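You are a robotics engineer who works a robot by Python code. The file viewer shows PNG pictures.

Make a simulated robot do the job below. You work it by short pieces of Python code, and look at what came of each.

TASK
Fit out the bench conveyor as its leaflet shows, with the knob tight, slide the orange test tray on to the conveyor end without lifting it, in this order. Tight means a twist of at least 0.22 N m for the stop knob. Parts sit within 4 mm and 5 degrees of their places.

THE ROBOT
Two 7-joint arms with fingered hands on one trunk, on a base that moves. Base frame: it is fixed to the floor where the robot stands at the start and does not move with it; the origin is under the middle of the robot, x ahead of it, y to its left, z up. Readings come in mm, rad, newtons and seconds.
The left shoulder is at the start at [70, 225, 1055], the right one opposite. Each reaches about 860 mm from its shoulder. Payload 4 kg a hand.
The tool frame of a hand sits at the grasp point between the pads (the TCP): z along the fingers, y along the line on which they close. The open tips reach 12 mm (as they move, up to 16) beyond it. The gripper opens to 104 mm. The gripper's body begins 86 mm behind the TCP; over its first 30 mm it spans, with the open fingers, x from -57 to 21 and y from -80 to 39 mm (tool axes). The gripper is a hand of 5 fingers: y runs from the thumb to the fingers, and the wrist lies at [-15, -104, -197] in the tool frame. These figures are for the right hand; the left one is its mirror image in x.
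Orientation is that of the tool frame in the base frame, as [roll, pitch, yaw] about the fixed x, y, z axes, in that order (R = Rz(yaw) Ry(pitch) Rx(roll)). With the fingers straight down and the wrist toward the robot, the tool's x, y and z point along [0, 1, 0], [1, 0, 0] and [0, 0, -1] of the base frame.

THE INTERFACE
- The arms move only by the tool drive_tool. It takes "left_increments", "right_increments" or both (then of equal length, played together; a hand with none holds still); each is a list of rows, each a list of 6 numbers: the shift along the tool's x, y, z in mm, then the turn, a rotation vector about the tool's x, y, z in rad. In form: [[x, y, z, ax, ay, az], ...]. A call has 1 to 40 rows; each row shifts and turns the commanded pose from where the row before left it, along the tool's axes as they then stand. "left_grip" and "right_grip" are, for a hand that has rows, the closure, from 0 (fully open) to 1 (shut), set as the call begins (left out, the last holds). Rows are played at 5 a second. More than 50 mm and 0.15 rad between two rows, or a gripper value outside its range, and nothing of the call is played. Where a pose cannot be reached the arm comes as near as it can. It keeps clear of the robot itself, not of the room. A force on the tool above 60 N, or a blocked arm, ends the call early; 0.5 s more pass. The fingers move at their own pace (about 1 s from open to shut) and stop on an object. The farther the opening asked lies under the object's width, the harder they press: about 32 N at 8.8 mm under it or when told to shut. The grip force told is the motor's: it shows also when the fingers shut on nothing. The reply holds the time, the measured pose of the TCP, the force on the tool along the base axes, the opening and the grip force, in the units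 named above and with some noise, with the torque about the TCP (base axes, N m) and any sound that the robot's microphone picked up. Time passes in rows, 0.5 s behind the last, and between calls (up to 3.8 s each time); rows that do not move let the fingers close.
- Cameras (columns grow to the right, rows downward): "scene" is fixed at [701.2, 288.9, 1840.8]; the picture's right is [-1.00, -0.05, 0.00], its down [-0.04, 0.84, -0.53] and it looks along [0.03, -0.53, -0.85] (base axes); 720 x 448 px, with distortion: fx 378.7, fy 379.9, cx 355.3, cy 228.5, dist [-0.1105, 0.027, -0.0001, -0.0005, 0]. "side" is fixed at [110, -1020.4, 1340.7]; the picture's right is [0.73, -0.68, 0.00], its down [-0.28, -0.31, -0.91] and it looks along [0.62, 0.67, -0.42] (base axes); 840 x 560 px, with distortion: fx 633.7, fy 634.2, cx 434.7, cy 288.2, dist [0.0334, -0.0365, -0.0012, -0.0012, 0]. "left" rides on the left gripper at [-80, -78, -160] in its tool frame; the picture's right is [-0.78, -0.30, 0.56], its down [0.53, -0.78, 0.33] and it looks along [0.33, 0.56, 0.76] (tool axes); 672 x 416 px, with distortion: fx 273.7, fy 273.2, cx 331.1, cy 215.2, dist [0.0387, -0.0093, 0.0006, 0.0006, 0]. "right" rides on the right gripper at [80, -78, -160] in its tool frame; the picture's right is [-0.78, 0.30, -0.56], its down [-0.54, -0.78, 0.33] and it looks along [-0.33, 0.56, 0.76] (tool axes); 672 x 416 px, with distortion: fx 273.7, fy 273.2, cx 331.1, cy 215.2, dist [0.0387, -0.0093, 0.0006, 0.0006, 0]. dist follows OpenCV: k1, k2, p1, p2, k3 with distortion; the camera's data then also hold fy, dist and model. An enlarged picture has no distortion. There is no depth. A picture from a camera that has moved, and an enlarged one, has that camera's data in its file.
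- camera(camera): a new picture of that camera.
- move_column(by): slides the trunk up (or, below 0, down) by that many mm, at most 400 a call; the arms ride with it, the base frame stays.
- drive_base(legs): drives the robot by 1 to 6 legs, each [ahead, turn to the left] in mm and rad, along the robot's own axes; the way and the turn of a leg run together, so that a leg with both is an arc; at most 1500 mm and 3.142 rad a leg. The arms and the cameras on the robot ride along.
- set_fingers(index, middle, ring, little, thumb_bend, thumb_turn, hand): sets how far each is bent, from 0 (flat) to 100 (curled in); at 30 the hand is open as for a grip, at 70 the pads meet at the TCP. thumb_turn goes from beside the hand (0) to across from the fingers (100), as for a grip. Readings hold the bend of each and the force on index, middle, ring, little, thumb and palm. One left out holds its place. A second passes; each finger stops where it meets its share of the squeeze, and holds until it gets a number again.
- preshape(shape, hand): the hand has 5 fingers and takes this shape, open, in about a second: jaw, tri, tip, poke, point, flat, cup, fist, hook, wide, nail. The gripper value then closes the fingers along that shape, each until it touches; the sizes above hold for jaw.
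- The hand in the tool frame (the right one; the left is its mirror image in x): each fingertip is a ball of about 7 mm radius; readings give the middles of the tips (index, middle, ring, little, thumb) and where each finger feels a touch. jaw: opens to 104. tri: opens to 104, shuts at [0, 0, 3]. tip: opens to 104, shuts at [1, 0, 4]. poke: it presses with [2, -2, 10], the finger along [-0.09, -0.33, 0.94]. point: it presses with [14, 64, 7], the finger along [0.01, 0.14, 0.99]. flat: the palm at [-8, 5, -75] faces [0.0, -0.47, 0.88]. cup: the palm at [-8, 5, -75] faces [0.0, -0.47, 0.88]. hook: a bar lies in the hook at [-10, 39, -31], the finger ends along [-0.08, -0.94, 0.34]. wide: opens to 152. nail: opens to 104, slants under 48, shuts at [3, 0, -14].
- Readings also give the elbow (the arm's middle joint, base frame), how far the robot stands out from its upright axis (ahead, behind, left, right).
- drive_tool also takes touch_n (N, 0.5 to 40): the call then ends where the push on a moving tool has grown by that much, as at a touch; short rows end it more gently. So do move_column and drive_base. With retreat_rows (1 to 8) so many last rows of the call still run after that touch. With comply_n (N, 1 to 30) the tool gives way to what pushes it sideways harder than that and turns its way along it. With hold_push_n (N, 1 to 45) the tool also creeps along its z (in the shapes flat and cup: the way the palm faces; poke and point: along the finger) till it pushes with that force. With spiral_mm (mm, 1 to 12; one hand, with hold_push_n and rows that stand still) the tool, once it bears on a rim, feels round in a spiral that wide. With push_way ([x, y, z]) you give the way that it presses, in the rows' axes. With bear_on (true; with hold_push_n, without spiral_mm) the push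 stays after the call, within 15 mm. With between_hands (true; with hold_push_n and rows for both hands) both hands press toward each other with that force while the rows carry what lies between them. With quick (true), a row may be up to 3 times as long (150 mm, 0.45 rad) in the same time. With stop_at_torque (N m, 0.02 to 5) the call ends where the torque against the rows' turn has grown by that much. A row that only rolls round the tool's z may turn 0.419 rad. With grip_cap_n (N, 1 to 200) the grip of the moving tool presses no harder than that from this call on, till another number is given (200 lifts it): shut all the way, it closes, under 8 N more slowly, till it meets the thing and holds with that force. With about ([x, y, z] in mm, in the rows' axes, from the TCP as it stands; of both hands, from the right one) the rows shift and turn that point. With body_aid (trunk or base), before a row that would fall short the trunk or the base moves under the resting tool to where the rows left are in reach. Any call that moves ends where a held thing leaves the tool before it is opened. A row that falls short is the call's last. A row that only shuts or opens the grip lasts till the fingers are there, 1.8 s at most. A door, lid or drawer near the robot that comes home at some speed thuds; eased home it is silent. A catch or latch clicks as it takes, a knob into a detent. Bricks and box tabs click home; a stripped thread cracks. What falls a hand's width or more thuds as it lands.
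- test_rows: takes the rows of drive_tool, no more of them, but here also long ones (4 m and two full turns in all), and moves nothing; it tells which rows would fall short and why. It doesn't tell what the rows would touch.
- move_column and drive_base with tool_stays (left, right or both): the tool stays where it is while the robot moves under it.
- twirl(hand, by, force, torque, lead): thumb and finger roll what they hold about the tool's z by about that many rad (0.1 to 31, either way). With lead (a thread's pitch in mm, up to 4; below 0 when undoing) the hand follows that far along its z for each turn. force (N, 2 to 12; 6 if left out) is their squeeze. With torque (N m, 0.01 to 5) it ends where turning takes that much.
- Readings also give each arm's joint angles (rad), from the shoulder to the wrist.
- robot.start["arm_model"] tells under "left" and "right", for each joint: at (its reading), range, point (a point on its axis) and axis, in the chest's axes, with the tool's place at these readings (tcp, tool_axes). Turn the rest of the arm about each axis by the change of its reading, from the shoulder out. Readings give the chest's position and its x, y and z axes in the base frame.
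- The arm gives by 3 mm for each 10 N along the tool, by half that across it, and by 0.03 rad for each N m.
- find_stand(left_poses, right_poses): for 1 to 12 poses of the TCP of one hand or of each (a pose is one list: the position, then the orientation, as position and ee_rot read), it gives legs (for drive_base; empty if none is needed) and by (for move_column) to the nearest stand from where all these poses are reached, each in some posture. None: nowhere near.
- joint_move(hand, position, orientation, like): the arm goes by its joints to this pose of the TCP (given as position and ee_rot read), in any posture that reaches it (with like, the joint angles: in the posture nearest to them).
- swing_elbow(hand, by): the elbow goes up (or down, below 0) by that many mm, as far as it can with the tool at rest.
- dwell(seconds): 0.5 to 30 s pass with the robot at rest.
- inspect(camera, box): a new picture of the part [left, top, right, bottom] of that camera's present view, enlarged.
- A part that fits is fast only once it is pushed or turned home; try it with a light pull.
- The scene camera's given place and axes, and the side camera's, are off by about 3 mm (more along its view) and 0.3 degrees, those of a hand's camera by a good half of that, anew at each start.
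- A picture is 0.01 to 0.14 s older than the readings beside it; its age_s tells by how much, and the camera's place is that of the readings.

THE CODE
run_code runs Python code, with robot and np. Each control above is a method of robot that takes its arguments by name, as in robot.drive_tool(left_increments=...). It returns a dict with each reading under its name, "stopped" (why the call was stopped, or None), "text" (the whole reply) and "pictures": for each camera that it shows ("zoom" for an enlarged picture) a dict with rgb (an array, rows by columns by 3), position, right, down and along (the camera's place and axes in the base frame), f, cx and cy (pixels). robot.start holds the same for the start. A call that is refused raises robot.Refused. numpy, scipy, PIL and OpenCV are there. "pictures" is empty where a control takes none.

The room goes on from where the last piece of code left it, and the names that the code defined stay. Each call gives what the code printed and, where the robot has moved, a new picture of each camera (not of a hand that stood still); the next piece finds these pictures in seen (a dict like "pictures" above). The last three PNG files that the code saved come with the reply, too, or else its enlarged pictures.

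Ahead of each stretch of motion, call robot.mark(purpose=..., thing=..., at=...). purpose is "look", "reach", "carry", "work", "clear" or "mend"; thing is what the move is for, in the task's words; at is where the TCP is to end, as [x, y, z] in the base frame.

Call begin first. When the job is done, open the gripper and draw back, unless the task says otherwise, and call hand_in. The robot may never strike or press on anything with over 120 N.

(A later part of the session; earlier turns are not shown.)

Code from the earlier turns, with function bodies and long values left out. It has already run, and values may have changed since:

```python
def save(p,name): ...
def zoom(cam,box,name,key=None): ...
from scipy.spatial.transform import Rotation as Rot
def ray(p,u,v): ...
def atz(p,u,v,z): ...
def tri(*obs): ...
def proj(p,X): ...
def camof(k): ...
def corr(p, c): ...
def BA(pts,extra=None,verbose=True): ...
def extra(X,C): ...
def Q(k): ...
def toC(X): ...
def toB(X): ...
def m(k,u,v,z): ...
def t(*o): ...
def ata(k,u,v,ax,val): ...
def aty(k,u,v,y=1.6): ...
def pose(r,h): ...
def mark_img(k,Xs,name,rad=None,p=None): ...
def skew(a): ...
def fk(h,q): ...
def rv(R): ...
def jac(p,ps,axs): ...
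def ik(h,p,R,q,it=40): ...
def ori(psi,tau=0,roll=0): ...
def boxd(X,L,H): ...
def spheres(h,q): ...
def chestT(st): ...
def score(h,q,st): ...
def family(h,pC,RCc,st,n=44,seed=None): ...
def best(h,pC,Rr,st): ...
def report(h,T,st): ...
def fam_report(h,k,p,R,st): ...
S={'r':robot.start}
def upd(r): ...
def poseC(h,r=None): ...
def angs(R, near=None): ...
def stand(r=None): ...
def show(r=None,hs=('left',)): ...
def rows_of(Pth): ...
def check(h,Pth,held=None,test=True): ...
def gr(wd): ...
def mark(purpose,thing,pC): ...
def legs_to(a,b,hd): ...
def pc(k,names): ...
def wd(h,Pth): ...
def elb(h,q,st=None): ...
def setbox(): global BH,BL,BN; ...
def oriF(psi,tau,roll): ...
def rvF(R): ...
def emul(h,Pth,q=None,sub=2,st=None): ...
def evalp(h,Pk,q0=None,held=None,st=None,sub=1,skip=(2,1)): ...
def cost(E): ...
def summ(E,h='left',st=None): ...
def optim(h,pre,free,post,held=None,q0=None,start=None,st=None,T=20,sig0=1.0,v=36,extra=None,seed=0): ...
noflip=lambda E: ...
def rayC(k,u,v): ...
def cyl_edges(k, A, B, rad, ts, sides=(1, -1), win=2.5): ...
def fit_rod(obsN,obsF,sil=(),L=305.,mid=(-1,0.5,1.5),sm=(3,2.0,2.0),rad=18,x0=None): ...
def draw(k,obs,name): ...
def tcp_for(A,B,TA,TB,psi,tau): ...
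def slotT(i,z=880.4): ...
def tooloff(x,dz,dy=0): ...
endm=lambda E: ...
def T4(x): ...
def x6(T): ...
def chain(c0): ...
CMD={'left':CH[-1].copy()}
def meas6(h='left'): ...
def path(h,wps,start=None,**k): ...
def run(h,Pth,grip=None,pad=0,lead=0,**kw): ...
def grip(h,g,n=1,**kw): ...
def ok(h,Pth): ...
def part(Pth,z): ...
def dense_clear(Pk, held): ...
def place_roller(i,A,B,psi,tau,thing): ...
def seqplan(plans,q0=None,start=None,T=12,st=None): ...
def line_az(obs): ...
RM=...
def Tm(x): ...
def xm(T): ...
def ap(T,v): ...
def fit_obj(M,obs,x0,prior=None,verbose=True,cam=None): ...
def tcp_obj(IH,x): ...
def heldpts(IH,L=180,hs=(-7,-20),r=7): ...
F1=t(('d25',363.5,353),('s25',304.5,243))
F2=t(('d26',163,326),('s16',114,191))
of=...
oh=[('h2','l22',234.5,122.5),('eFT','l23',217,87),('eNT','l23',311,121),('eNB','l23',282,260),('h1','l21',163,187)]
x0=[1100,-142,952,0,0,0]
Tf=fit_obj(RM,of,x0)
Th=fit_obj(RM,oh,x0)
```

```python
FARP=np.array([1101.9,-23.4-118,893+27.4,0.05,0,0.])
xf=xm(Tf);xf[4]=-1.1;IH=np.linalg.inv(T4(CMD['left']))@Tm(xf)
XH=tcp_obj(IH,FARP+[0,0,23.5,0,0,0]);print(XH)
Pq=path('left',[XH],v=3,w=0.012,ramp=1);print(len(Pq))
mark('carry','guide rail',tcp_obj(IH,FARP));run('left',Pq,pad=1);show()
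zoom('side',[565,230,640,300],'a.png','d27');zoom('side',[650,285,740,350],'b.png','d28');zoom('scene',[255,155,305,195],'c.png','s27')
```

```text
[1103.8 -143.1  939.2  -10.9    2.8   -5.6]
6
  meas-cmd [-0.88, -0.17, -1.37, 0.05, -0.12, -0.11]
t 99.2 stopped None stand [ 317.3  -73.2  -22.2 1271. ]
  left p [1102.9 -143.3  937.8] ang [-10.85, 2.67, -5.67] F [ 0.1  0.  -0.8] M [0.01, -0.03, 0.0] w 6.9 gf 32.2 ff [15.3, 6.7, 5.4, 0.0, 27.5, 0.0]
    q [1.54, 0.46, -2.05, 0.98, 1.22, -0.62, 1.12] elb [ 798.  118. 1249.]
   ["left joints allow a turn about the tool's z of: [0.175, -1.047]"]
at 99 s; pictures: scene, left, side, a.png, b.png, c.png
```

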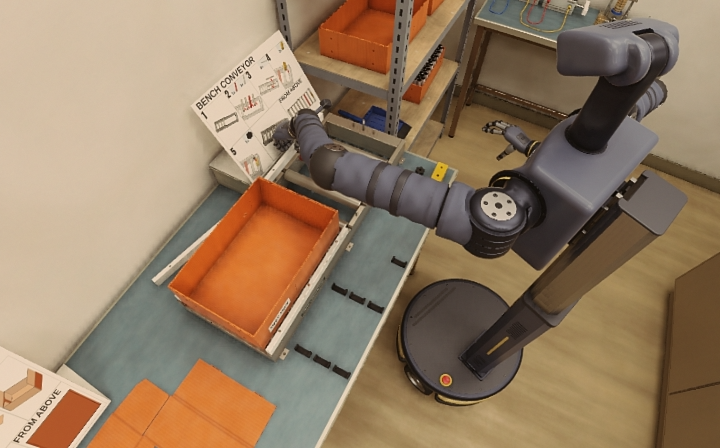

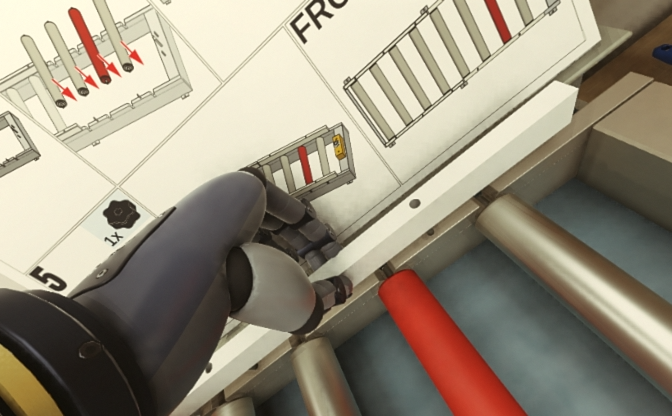

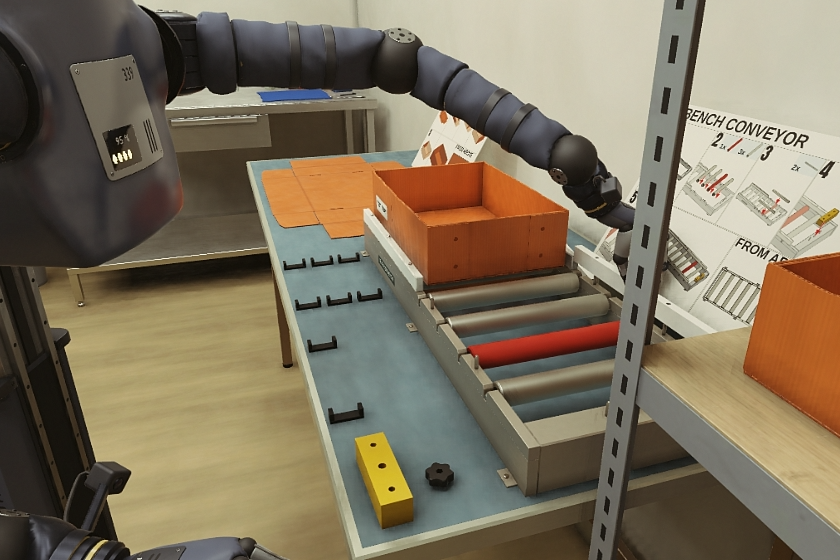

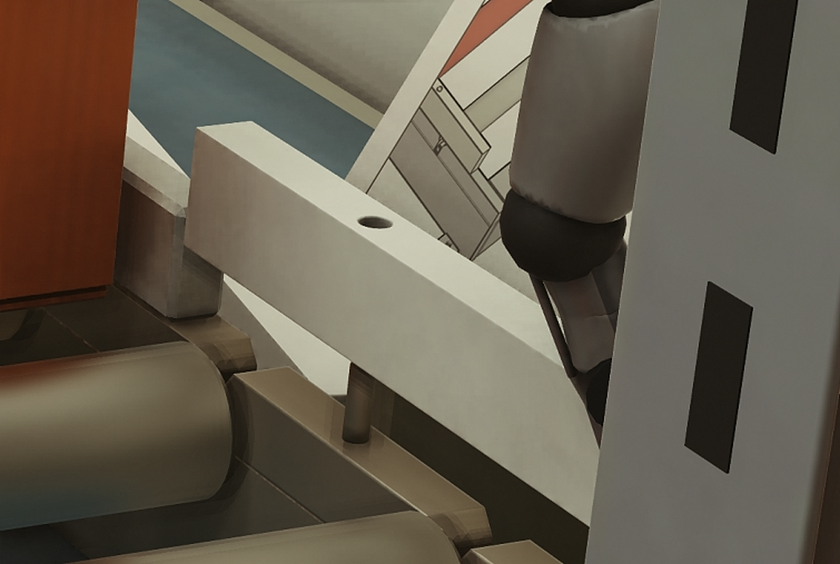

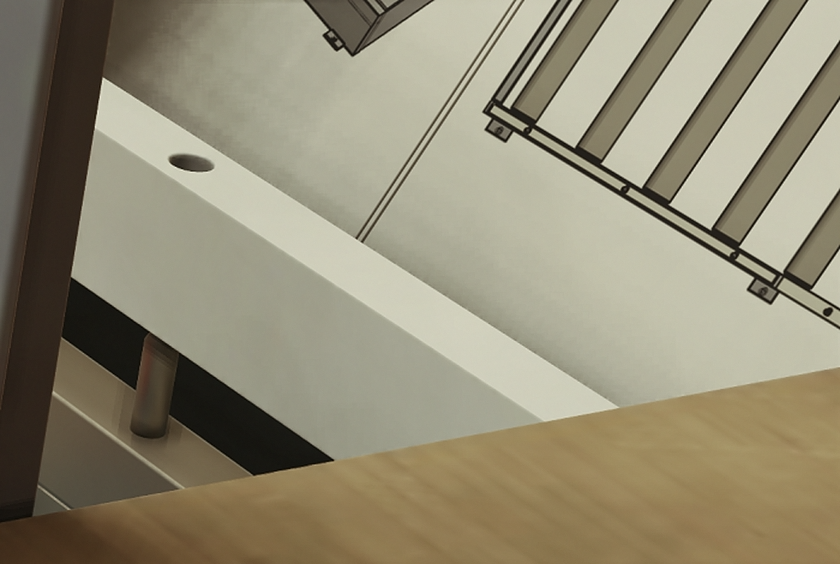

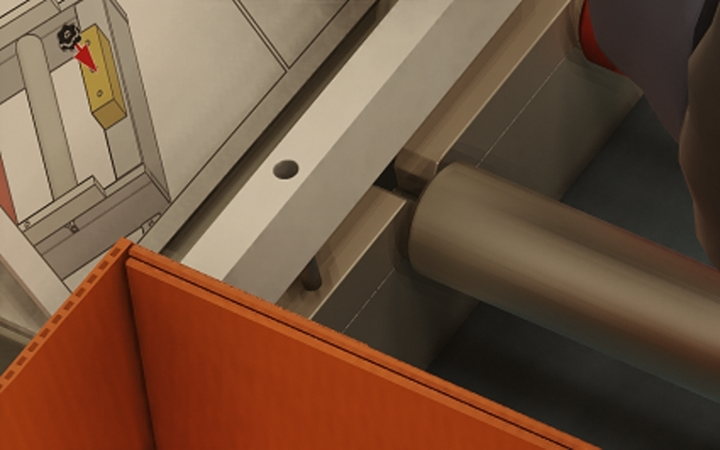

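```python
of=[('h1','d27',375,222),('sNT','d27',196,128),('sFT','d27',251,121),('sNB','d27',186,247),('h2','d28',191.5,162.5),('h1','s27',286,169.5)]
Tp=T4(meas6())@np.linalg.inv(T4(XHprev)) if 0 else None
Tf2=fit_obj(RM,of,[1101,-141.6,942.3,0.1,-0.3,-0.1],prior=[2,2,2,1,0.7,0.3])
print(ap(Tf2,RM['h1b'])-F1[0],ap(Tf2,RM['h2b'])-F2[0])
zoom('scene',[265,115,315,155],'a.png','s28');zoom('left',[255,160,375,320],'b.png','l24')
p,R=poseC('left');print(p+np.array(S['r']['left_fingertips'])@R.T)
```

```text
pose [1101.28, -141.83, 943.38, 0.14, -0.43, -0.08] sd [0.26, 0.3, 0.21, 0.06, 0.45, 0.06] res [0.7, 0.7, 0.8, 3.1, 0.3, 1.7]
[-0.3 -0.5  3. ] [-0.4 -0.8  3.4]
[[1113.2 -149.6  935.5]
 [1114.1 -134.3  934.3]
 [1114.  -116.4  937.6]
 [1119.1 -102.5  946. ]
 [1091.9 -140.7  934.7]]
at 99 s; pictures: a.png, b.png
```

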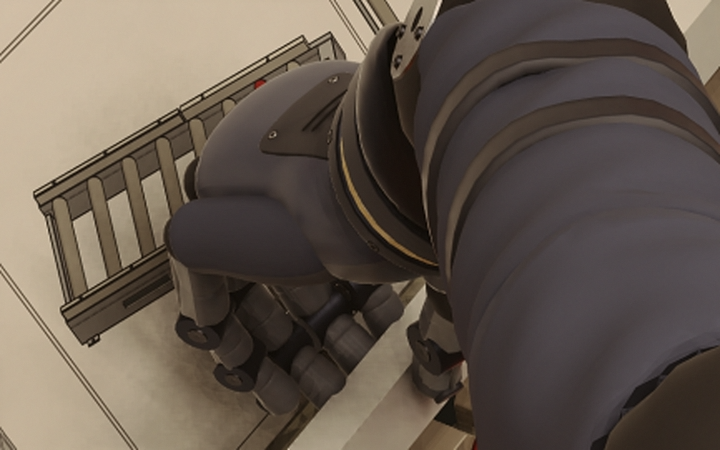

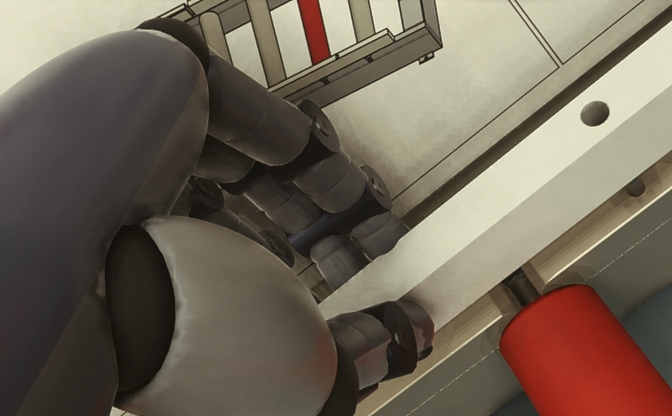

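```python
c=CMD['left']
Pq=path('left',[c+[0.3,0.6,-2,0,0,0],c+[0.3,0.6,-12,0,0,0]],v=2,ramp=1);print(len(Pq))
mark('carry','guide rail',Pq[-1]);run('left',Pq,touch_n=3);show();print(S['r']['left_bend'],S['r']['left_fingertips'])
zoom('side',[565,230,640,300],'a.png','d29');zoom('side',[650,285,740,350],'b.png','d30');zoom('scene',[265,115,315,155],'c.png','s29')
```

```text
9
  meas-cmd [0.0, 0.0, 0.0, 0.0, 0.0, 0.0]
t 101.5 stopped stopped in row 8 (left hand): the force on the tool changed by as much as was asked; the commanded pose now lies on the row's line, as far along as the tool got stand [ 318.6  -72.9  -22.2 1270.8]
  left p [1102.4 -143.6  929.7] ang [-10.79, 2.73, -5.44] F [ 0.2 -2.4 -1.2] M [0.11, -0.04, 0.0] w 6.8 gf 31.9 ff [15.6, 5.8, 5.8, 0.0, 26.9, 0.0]
    q [1.52, 0.45, -2.05, 0.96, 1.21, -0.61, 1.13] elb [ 795.  111. 1244.]
   ["left joints allow a turn about the tool's z of: [0.175, -0.873]", "stopped in row 8 (left hand): the force on the tool changed by as much as was asked; the commanded pose now lies on the row's line, as far along as the tool got"]
[67.0, 69.0, 71.0, 70.0, 66.0, 100.0] [[-4.0, 11.1, 3.2], [11.9, 8.7, 2.8], [28.4, 5.9, -2.3], [42.1, 8.8, -12.0], [0.8, -11.5, 2.5]]
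at 101 s; pictures: scene, left, side, a.png, b.png, c.png
```

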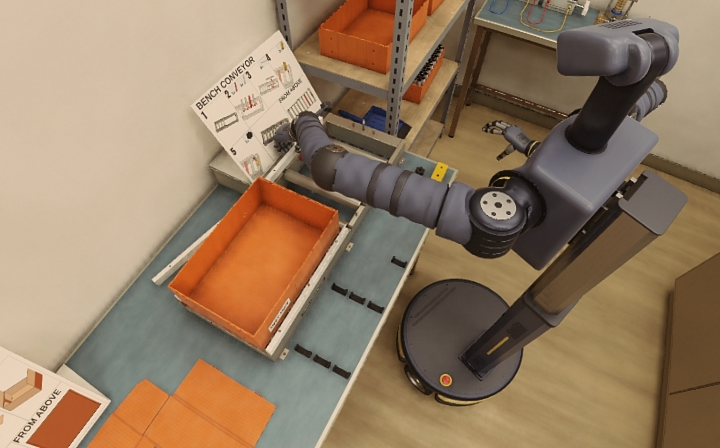

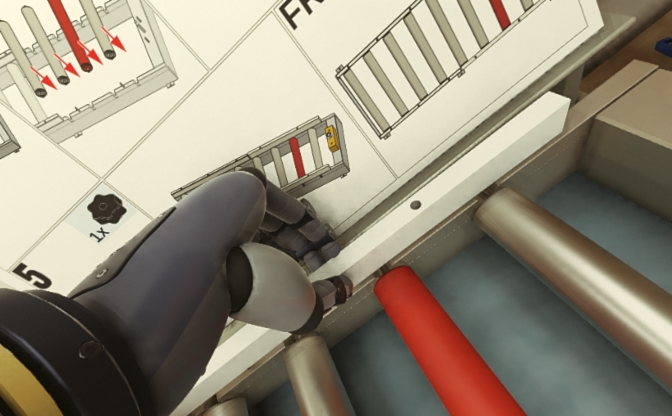

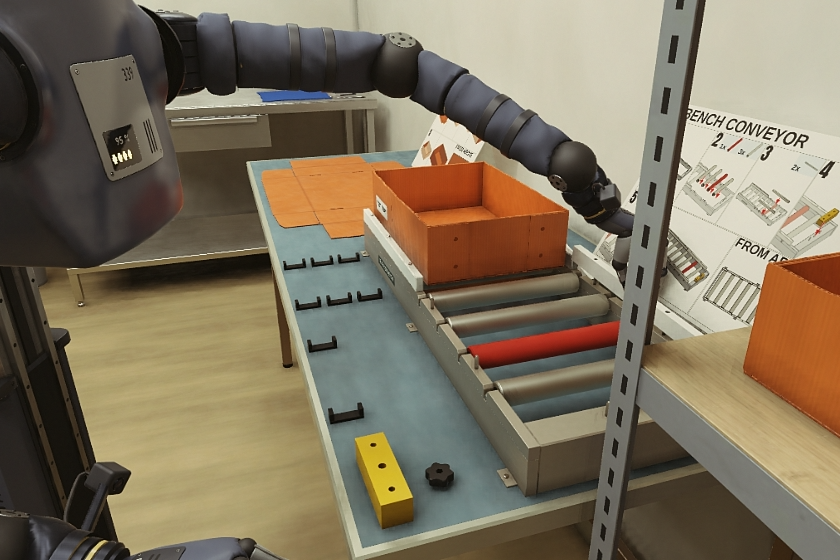

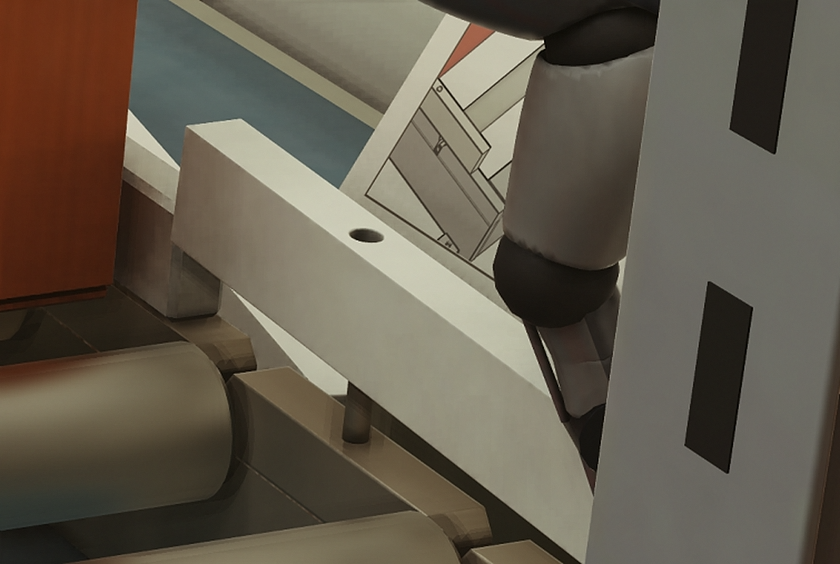

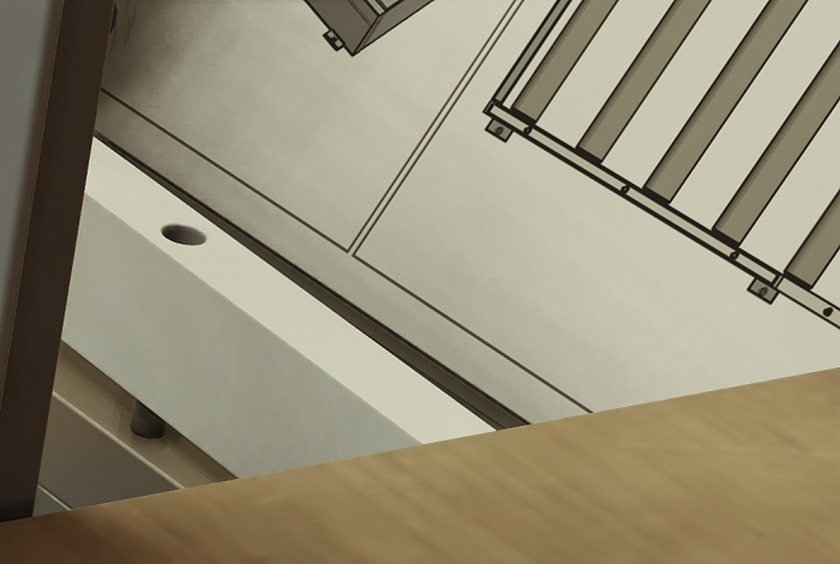

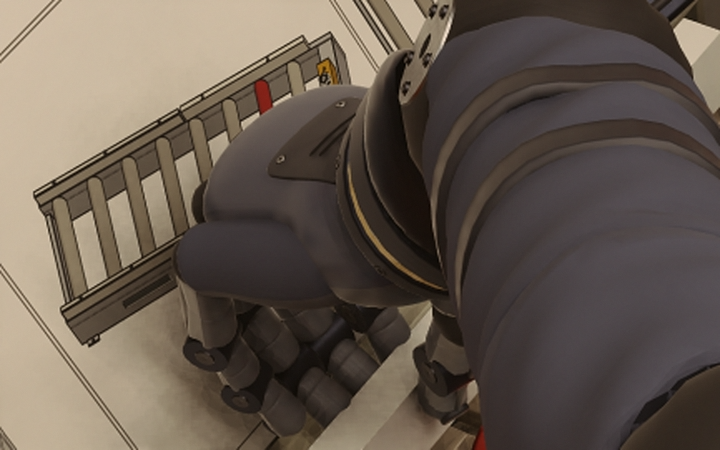

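```python
zoom('scene',[255,155,305,195],'a.png','s30');zoom('left',[170,330,330,416],'b.png','l25');zoom('left',[520,60,650,160],'c.png','l26')
of=[('h1','d29',366,235.5),('sNT','d29',186,126),('sFT','d29',240,119),('sNB','d29',173,240),('h2','d30',184,234.5)]
Tf2=fit_obj(RM,of,[1101,-141.6,934,0.1,-0.3,3],prior=[2,2,3,1,1,3])
print(ap(Tf2,RM['h1b'])-F1[0],ap(Tf2,RM['h2b'])-F2[0],ap(Tf2,RM['sNB']))
print('fixed rail end',[ata('d25',*uv,0,1095) for uv in [(171,318),(176,217),(180,207)]],[ata('d25',*uv,0,1109) for uv in [(222,312)]])
```

```text
pose [1101.07, -141.93, 934.01, 0.98, -0.75, 3.22] sd [1.17, 1.48, 0.84, 0.1, 0.56, 0.08] res [0.4, 1.1, 1.1, 0.7, 0.1]
[-2.2  0.8  0.5] [  0.6   0.9 -10. ] [1091.2   39.2  916.7]
fixed rail end [array([1095. ,   42.9,  895.8]), array([1095. ,   44.8,  919.5]), array([1095. ,   43.5,  922.4])] [array([1109. ,   44.4,  894.7])]
at 101 s; pictures: a.png, b.png, c.png
```

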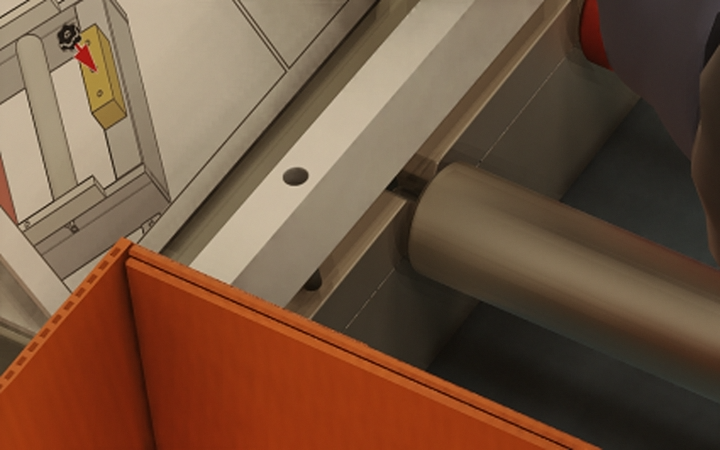

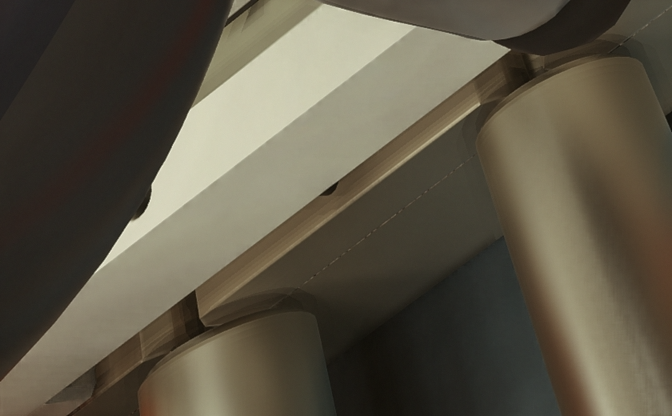

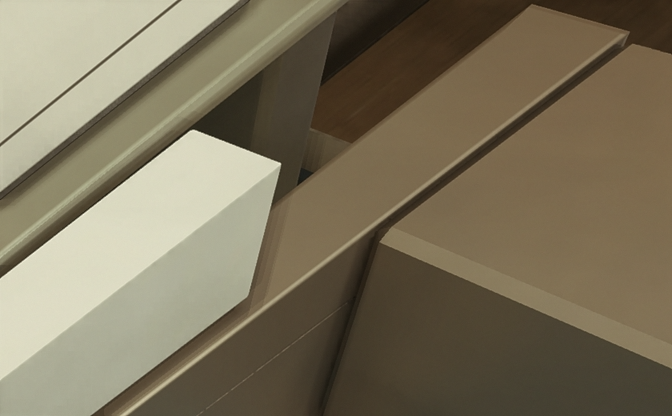

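```python
of+= [('h1','s30',295,176.5)]
Tf2=fit_obj(RM,of,[1101,-141.6,934,0.1,-0.3,3],prior=[3,3,3,1,1,3])
print(ap(Tf2,RM['h1b'])-F1[0],ap(Tf2,RM['h2b'])-F2[0])
def rot_about(x,pt,dyaw=0,dpitch=0,dt=(0,0,0),droll=0):
    T=np.eye(4);T[:3,:3]=Rot.from_euler('ZYX',[dyaw,droll,dpitch],degrees=True).as_matrix();T[:3,3]=np.array(pt)-T[:3,:3]@np.array(pt)+dt
    return x6(T@T4(x))
c=CMD['left'];X1=rot_about(c,F2[0],-0.6,0,(0,-0.6,4))
Pq=path('left',[c+[0,-0.3,2.5,0,0,0],X1],v=2,w=0.006,ramp=1)
mark('mend','guide rail',X1);run('left',Pq,pad=1);show()
zoom('side',[565,230,640,300],'a.png','d31');zoom('side',[650,285,740,350],'b.png','d32');zoom('scene',[255,155,305,195],'c.png','s31')
```

```text
pose [1100.9, -142.18, 934.17, 0.96, -0.65, 3.22] sd [0.27, 0.31, 0.22, 0.07, 0.54, 0.06] res [0.6, 0.8, 1.4, 0.7, 0.2, 1.8]
[-2.4  0.5  0.6] [ 0.4  0.6 -9.9]
  meas-cmd [0.05, 1.07, -1.3, 0.08, -0.11, -0.17]
t 103.3 stopped None stand [ 318.7  -72.4  -22.2 1270.8]
  left p [1103.2 -143.2  932.4] ang [-11.31, 2.61, -5.61] F [ 0.7 -0.7 -2.7] M [-0.02, -0.03, -0.05] w 6.8 gf 32.2 ff [15.9, 5.8, 5.3, 0.0, 26.7, 0.1]
    q [1.52, 0.45, -2.05, 0.96, 1.22, -0.61, 1.1] elb [ 795.  116. 1246.]
   ["left joints allow a turn about the tool's z of: [0.175, -0.873]"]
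at 103 s; pictures: scene, left, side, a.png, b.png, c.png
```

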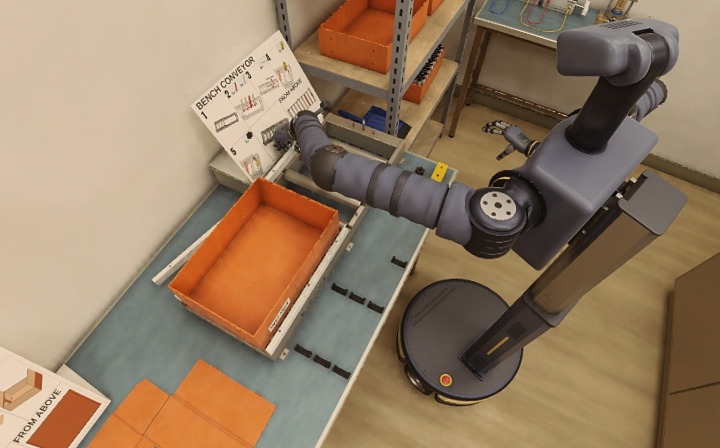

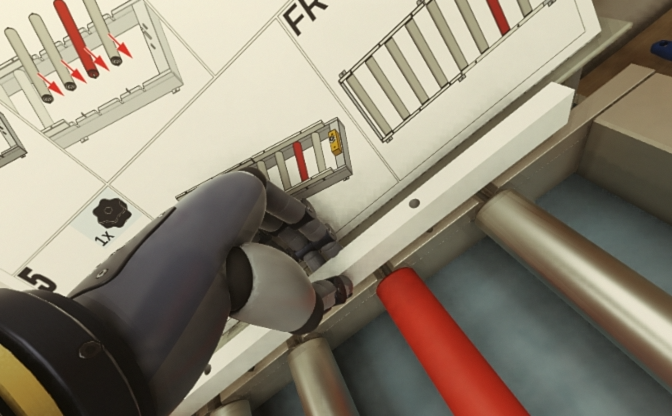

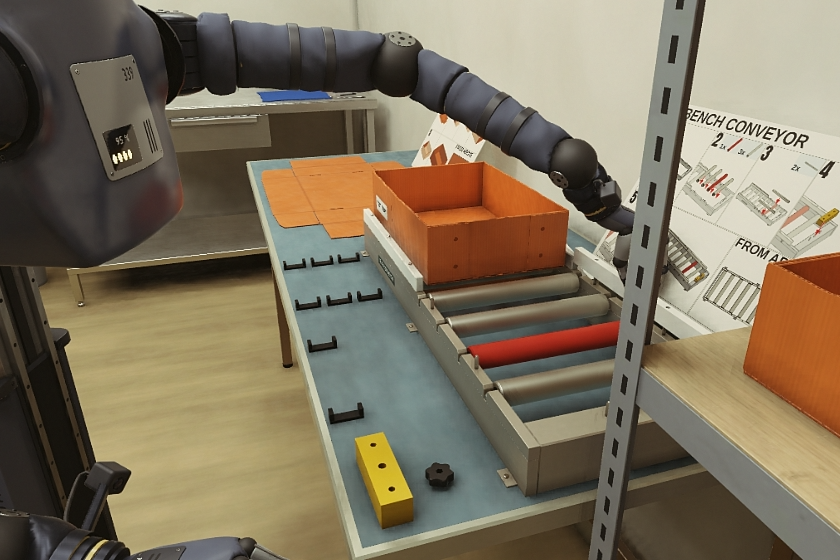

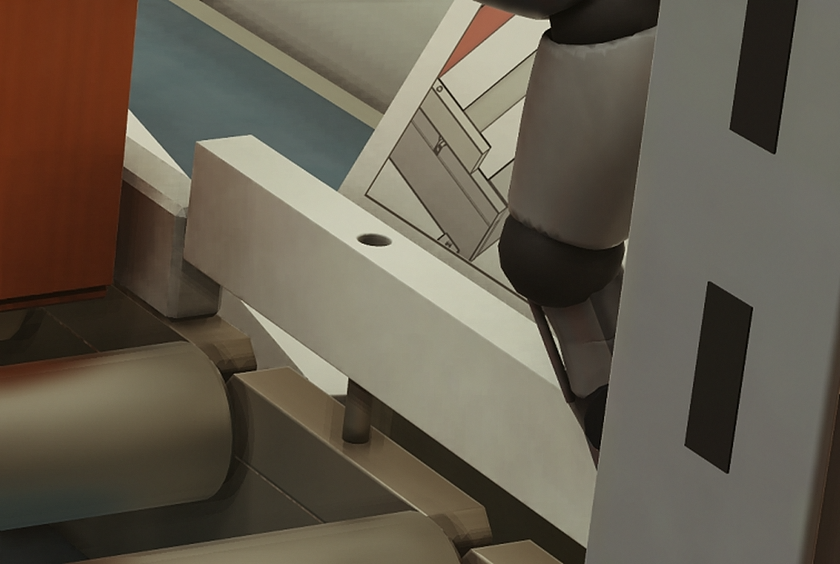

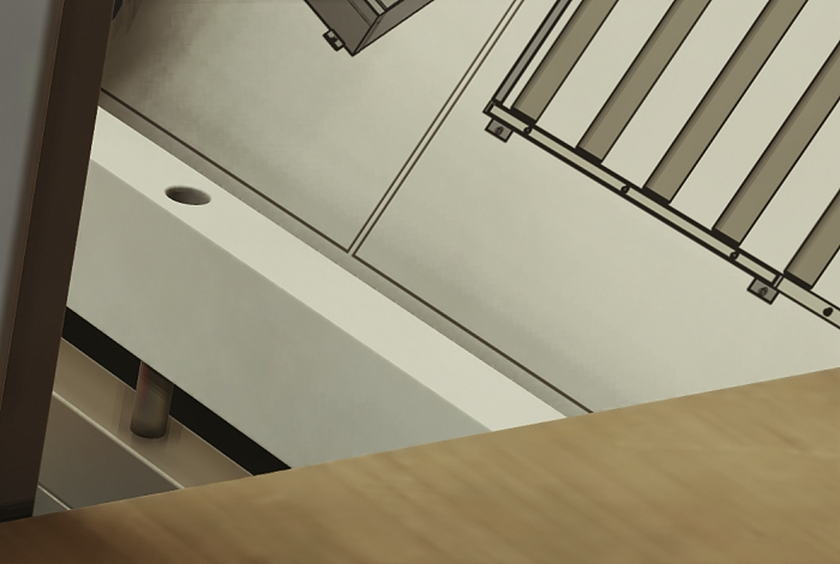

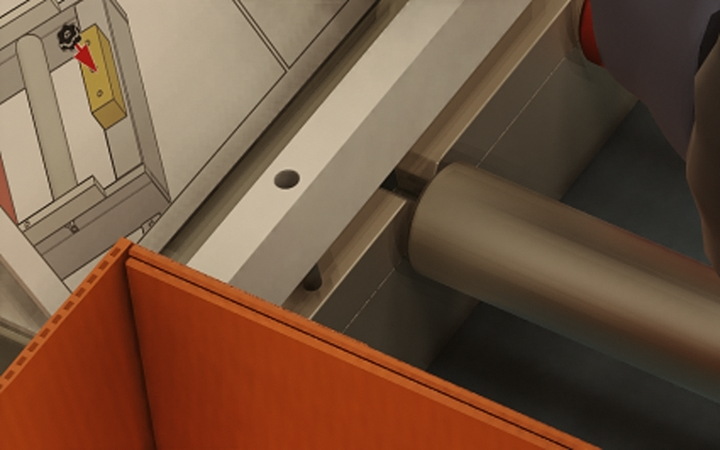

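```python
of=[('h1','d31',374,240),('sNT','d31',196,142),('sFT','d31',251,135),('sNB','d31',185,258),('h2','d32',187.5,195.5),('h1','s31',287,179.5)]
Tf2=fit_obj(RM,of,[1101,-141.6,936,0.1,-0.3,0],prior=[3,3,3,1,1,3])
print(ap(Tf2,RM['h1b'])-F1[0],ap(Tf2,RM['h2b'])-F2[0])
```

```text
pose [1101.75, -141.61, 937.91, 0.14, -0.37, 0.58] sd [0.25, 0.28, 0.2, 0.06, 0.51, 0.06] res [0.6, 0.6, 0.6, 1.0, 0.1, 1.4]
[ 0.1  0.1 -1.1] [ 0.1 -0.2 -2.9]
at 103 s; pictures: none, as the robot has not moved
```

```python
c=CMD['left']
Pq=path('left',[c+[0.3,0,-9.5,0,0,0]],v=2,ramp=1)
mark('carry','guide rail',Pq[-1]);run('left',Pq,touch_n=6);show();print(S['r']['left_bend'],S['r']['left_fingertips'])
zoom('side',[565,230,640,300],'a.png','d33');zoom('side',[650,285,740,350],'b.png','d34');zoom('scene',[265,115,315,155],'c.png','s32')
```

```text
meas-cmd [0.67, 0.5, -0.9, 0.14, 0.06, -0.06]
t 104.9 stopped None stand [ 317.3  -73.   -22.2 1270.9]
  left p [1104.1 -143.7  923.3] ang [-11.25, 2.78, -5.5] F [-1.6  0.1 -0.6] M [-0.03, -0.0, 0.02] w 6.8 gf 32.3 ff [15.7, 6.8, 5.5, 0.1, 26.9, 0.1]
    q [1.5, 0.44, -2.04, 0.94, 1.22, -0.6, 1.1] elb [ 797.  113. 1240.]
   ["left joints allow a turn about the tool's z of: [0.175, -0.873]"]
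[67.0, 69.0, 71.0, 70.0, 66.0, 100.0] [[-4.0, 11.1, 3.2], [11.9, 8.7, 2.8], [26.3, 6.3, -2.2], [42.1, 8.8, -12.0], [0.8, -11.5, 2.5]]
at 105 s; pictures: scene, left, side, a.png, b.png, c.png
```

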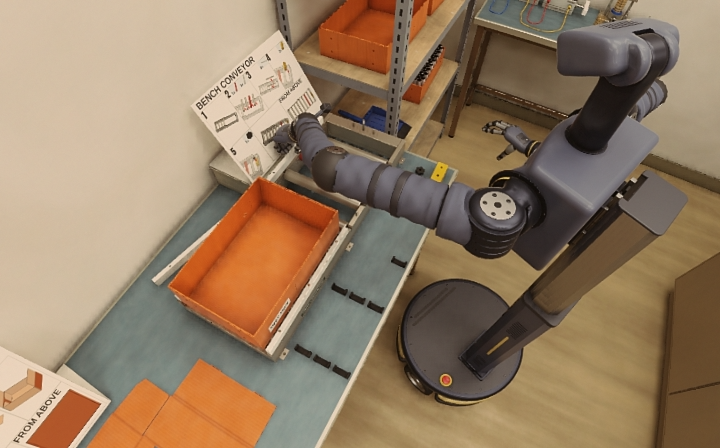

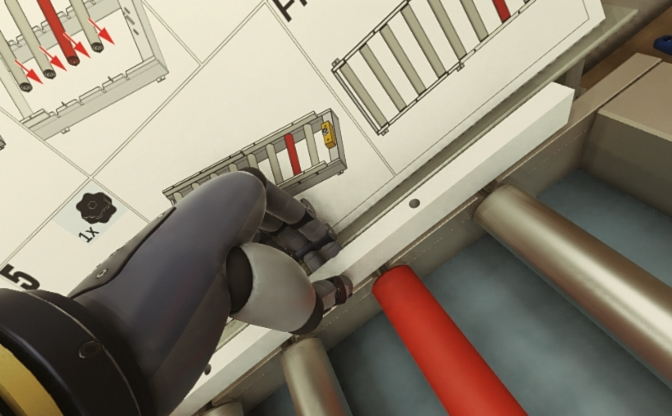

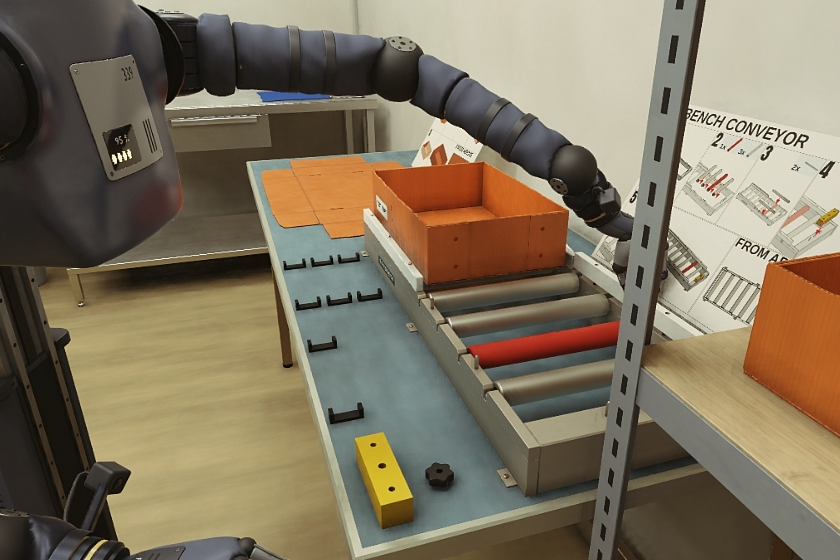

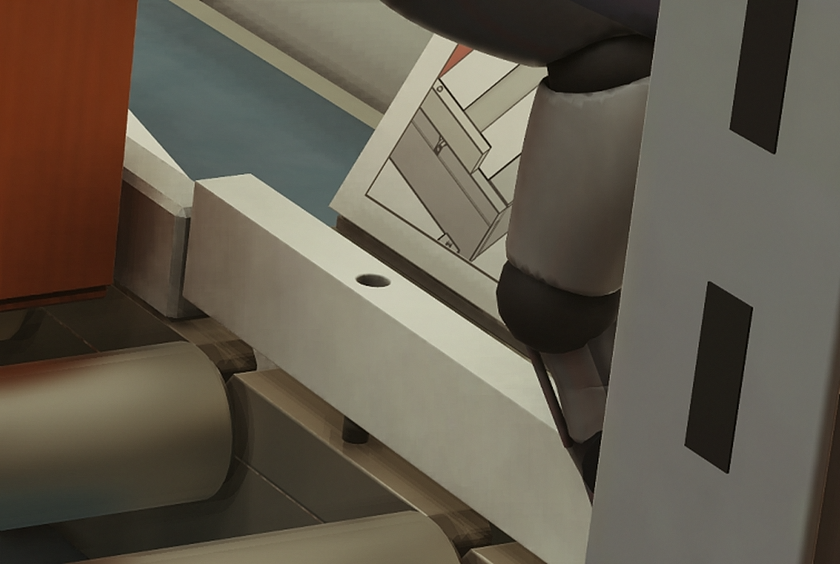

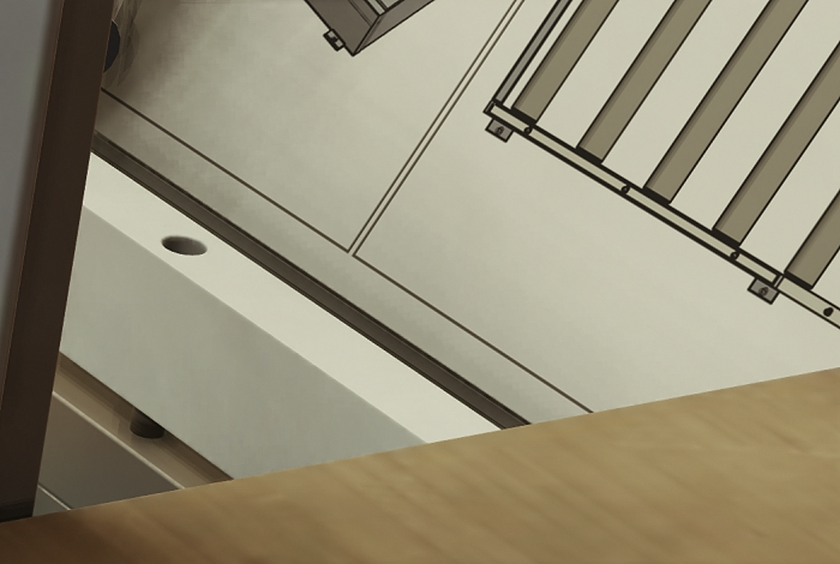

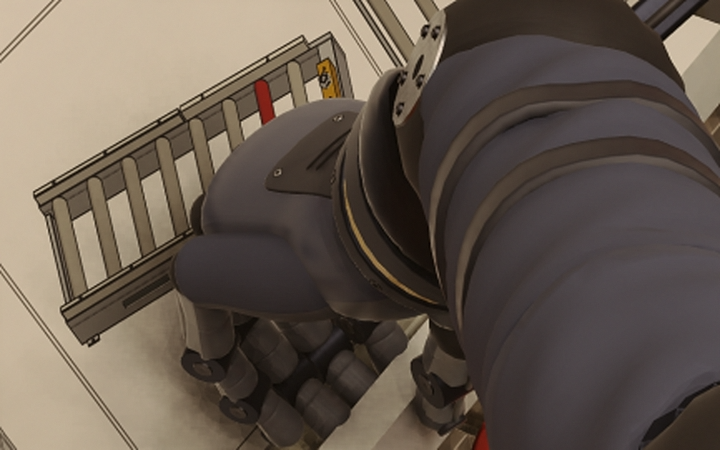

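```python
mark('clear','guide rail',CMD['left'])
upd(robot.set_fingers(hand='left',index=64,middle=66,ring=68,thumb_bend=56));show();print(S['r']['left_bend'],S['r']['left_fingertips'])
zoom('side',[565,230,640,300],'a.png','d35');zoom('side',[650,285,740,350],'b.png','d36');zoom('scene',[265,115,315,155],'c.png','s33')
```

```text
t 106.2 stopped None stand [ 317.5  -73.   -22.2 1270.8]
  left p [1105.1 -143.5  923.5] ang [-11.25, 2.78, -5.5] F [ 0.4 -1.2 -0.2] M [-0.01, 0.02, -0.01] w 27.1 gf 0.4 ff [0.0, 0.2, 0.0, 0.0, 0.0, 0.0]
    q [1.5, 0.44, -2.04, 0.93, 1.22, -0.6, 1.1] elb [ 797.  113. 1240.]
[64.0, 68.0, 67.0, 70.0, 58.0, 100.0] [[-3.7, 15.1, 2.4], [11.6, 9.4, 3.8], [27.5, 12.0, 0.6], [42.1, 8.8, -12.0], [9.7, -23.8, 2.2]]
at 106 s; pictures: scene, left, side, a.png, b.png, c.png
```

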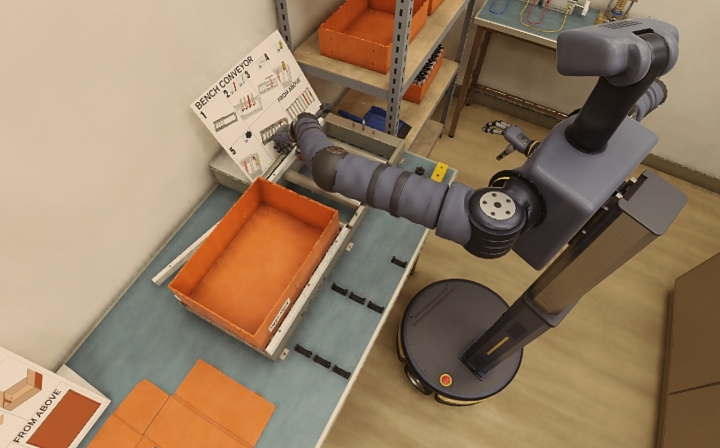

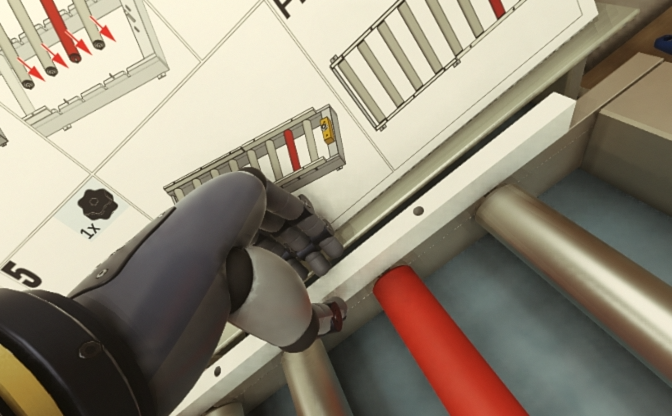

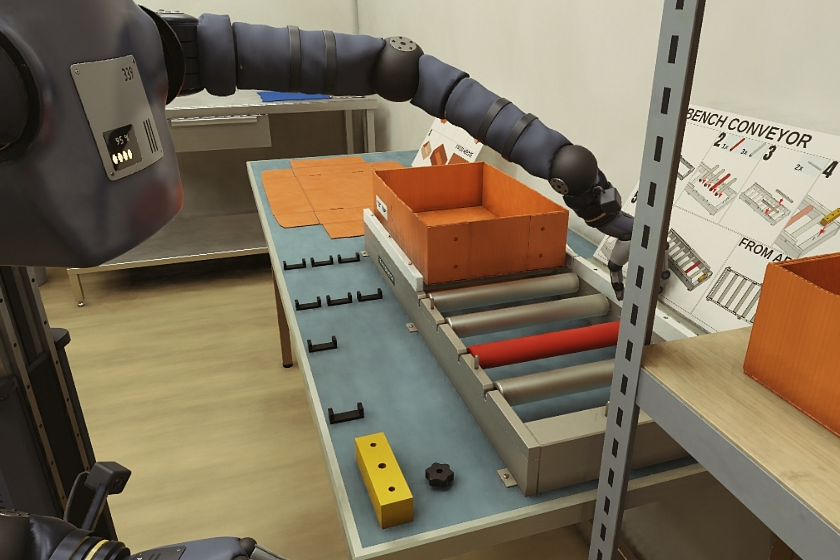

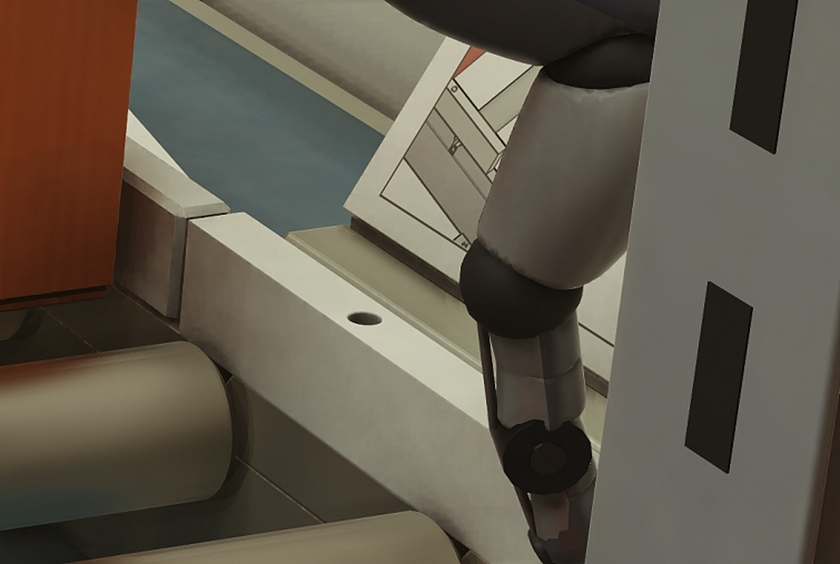

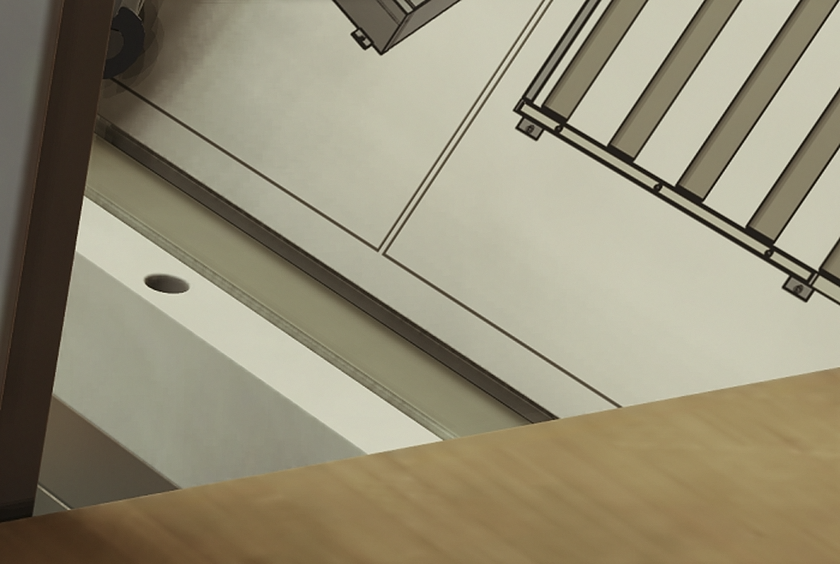

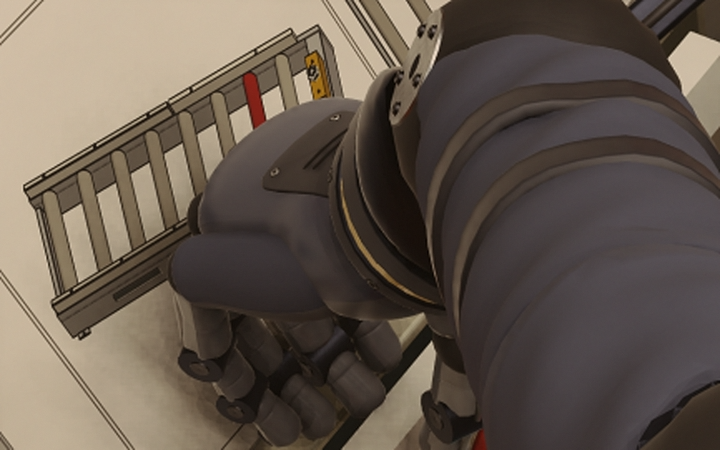

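```python
of=[('h1','d35',364.5,318.5),('sNT','d35',188,219),('sFT','d35',243,212),('sNB','d35',180,333),('h2','d36',167,283.5)]
fit_obj(RM,of,[1101.8,-141.4,920.4,0,0,0],prior=[1,0.5,5,1,1,3])
zoom('scene',[145,215,225,295],'a.png','s34');zoom('scene',[140,150,300,300],'b.png','s35');zoom('scene',[185,20,335,190],'c.png','s36')
```

```text
pose [1101.16, -141.27, 920.89, -0.09, -0.97, 0.12] sd [0.4, 0.48, 0.31, 0.07, 0.61, 0.06] res [0.3, 0.9, 0.9, 1.0, 0.1]
at 106 s; pictures: a.png, b.png, c.png
```

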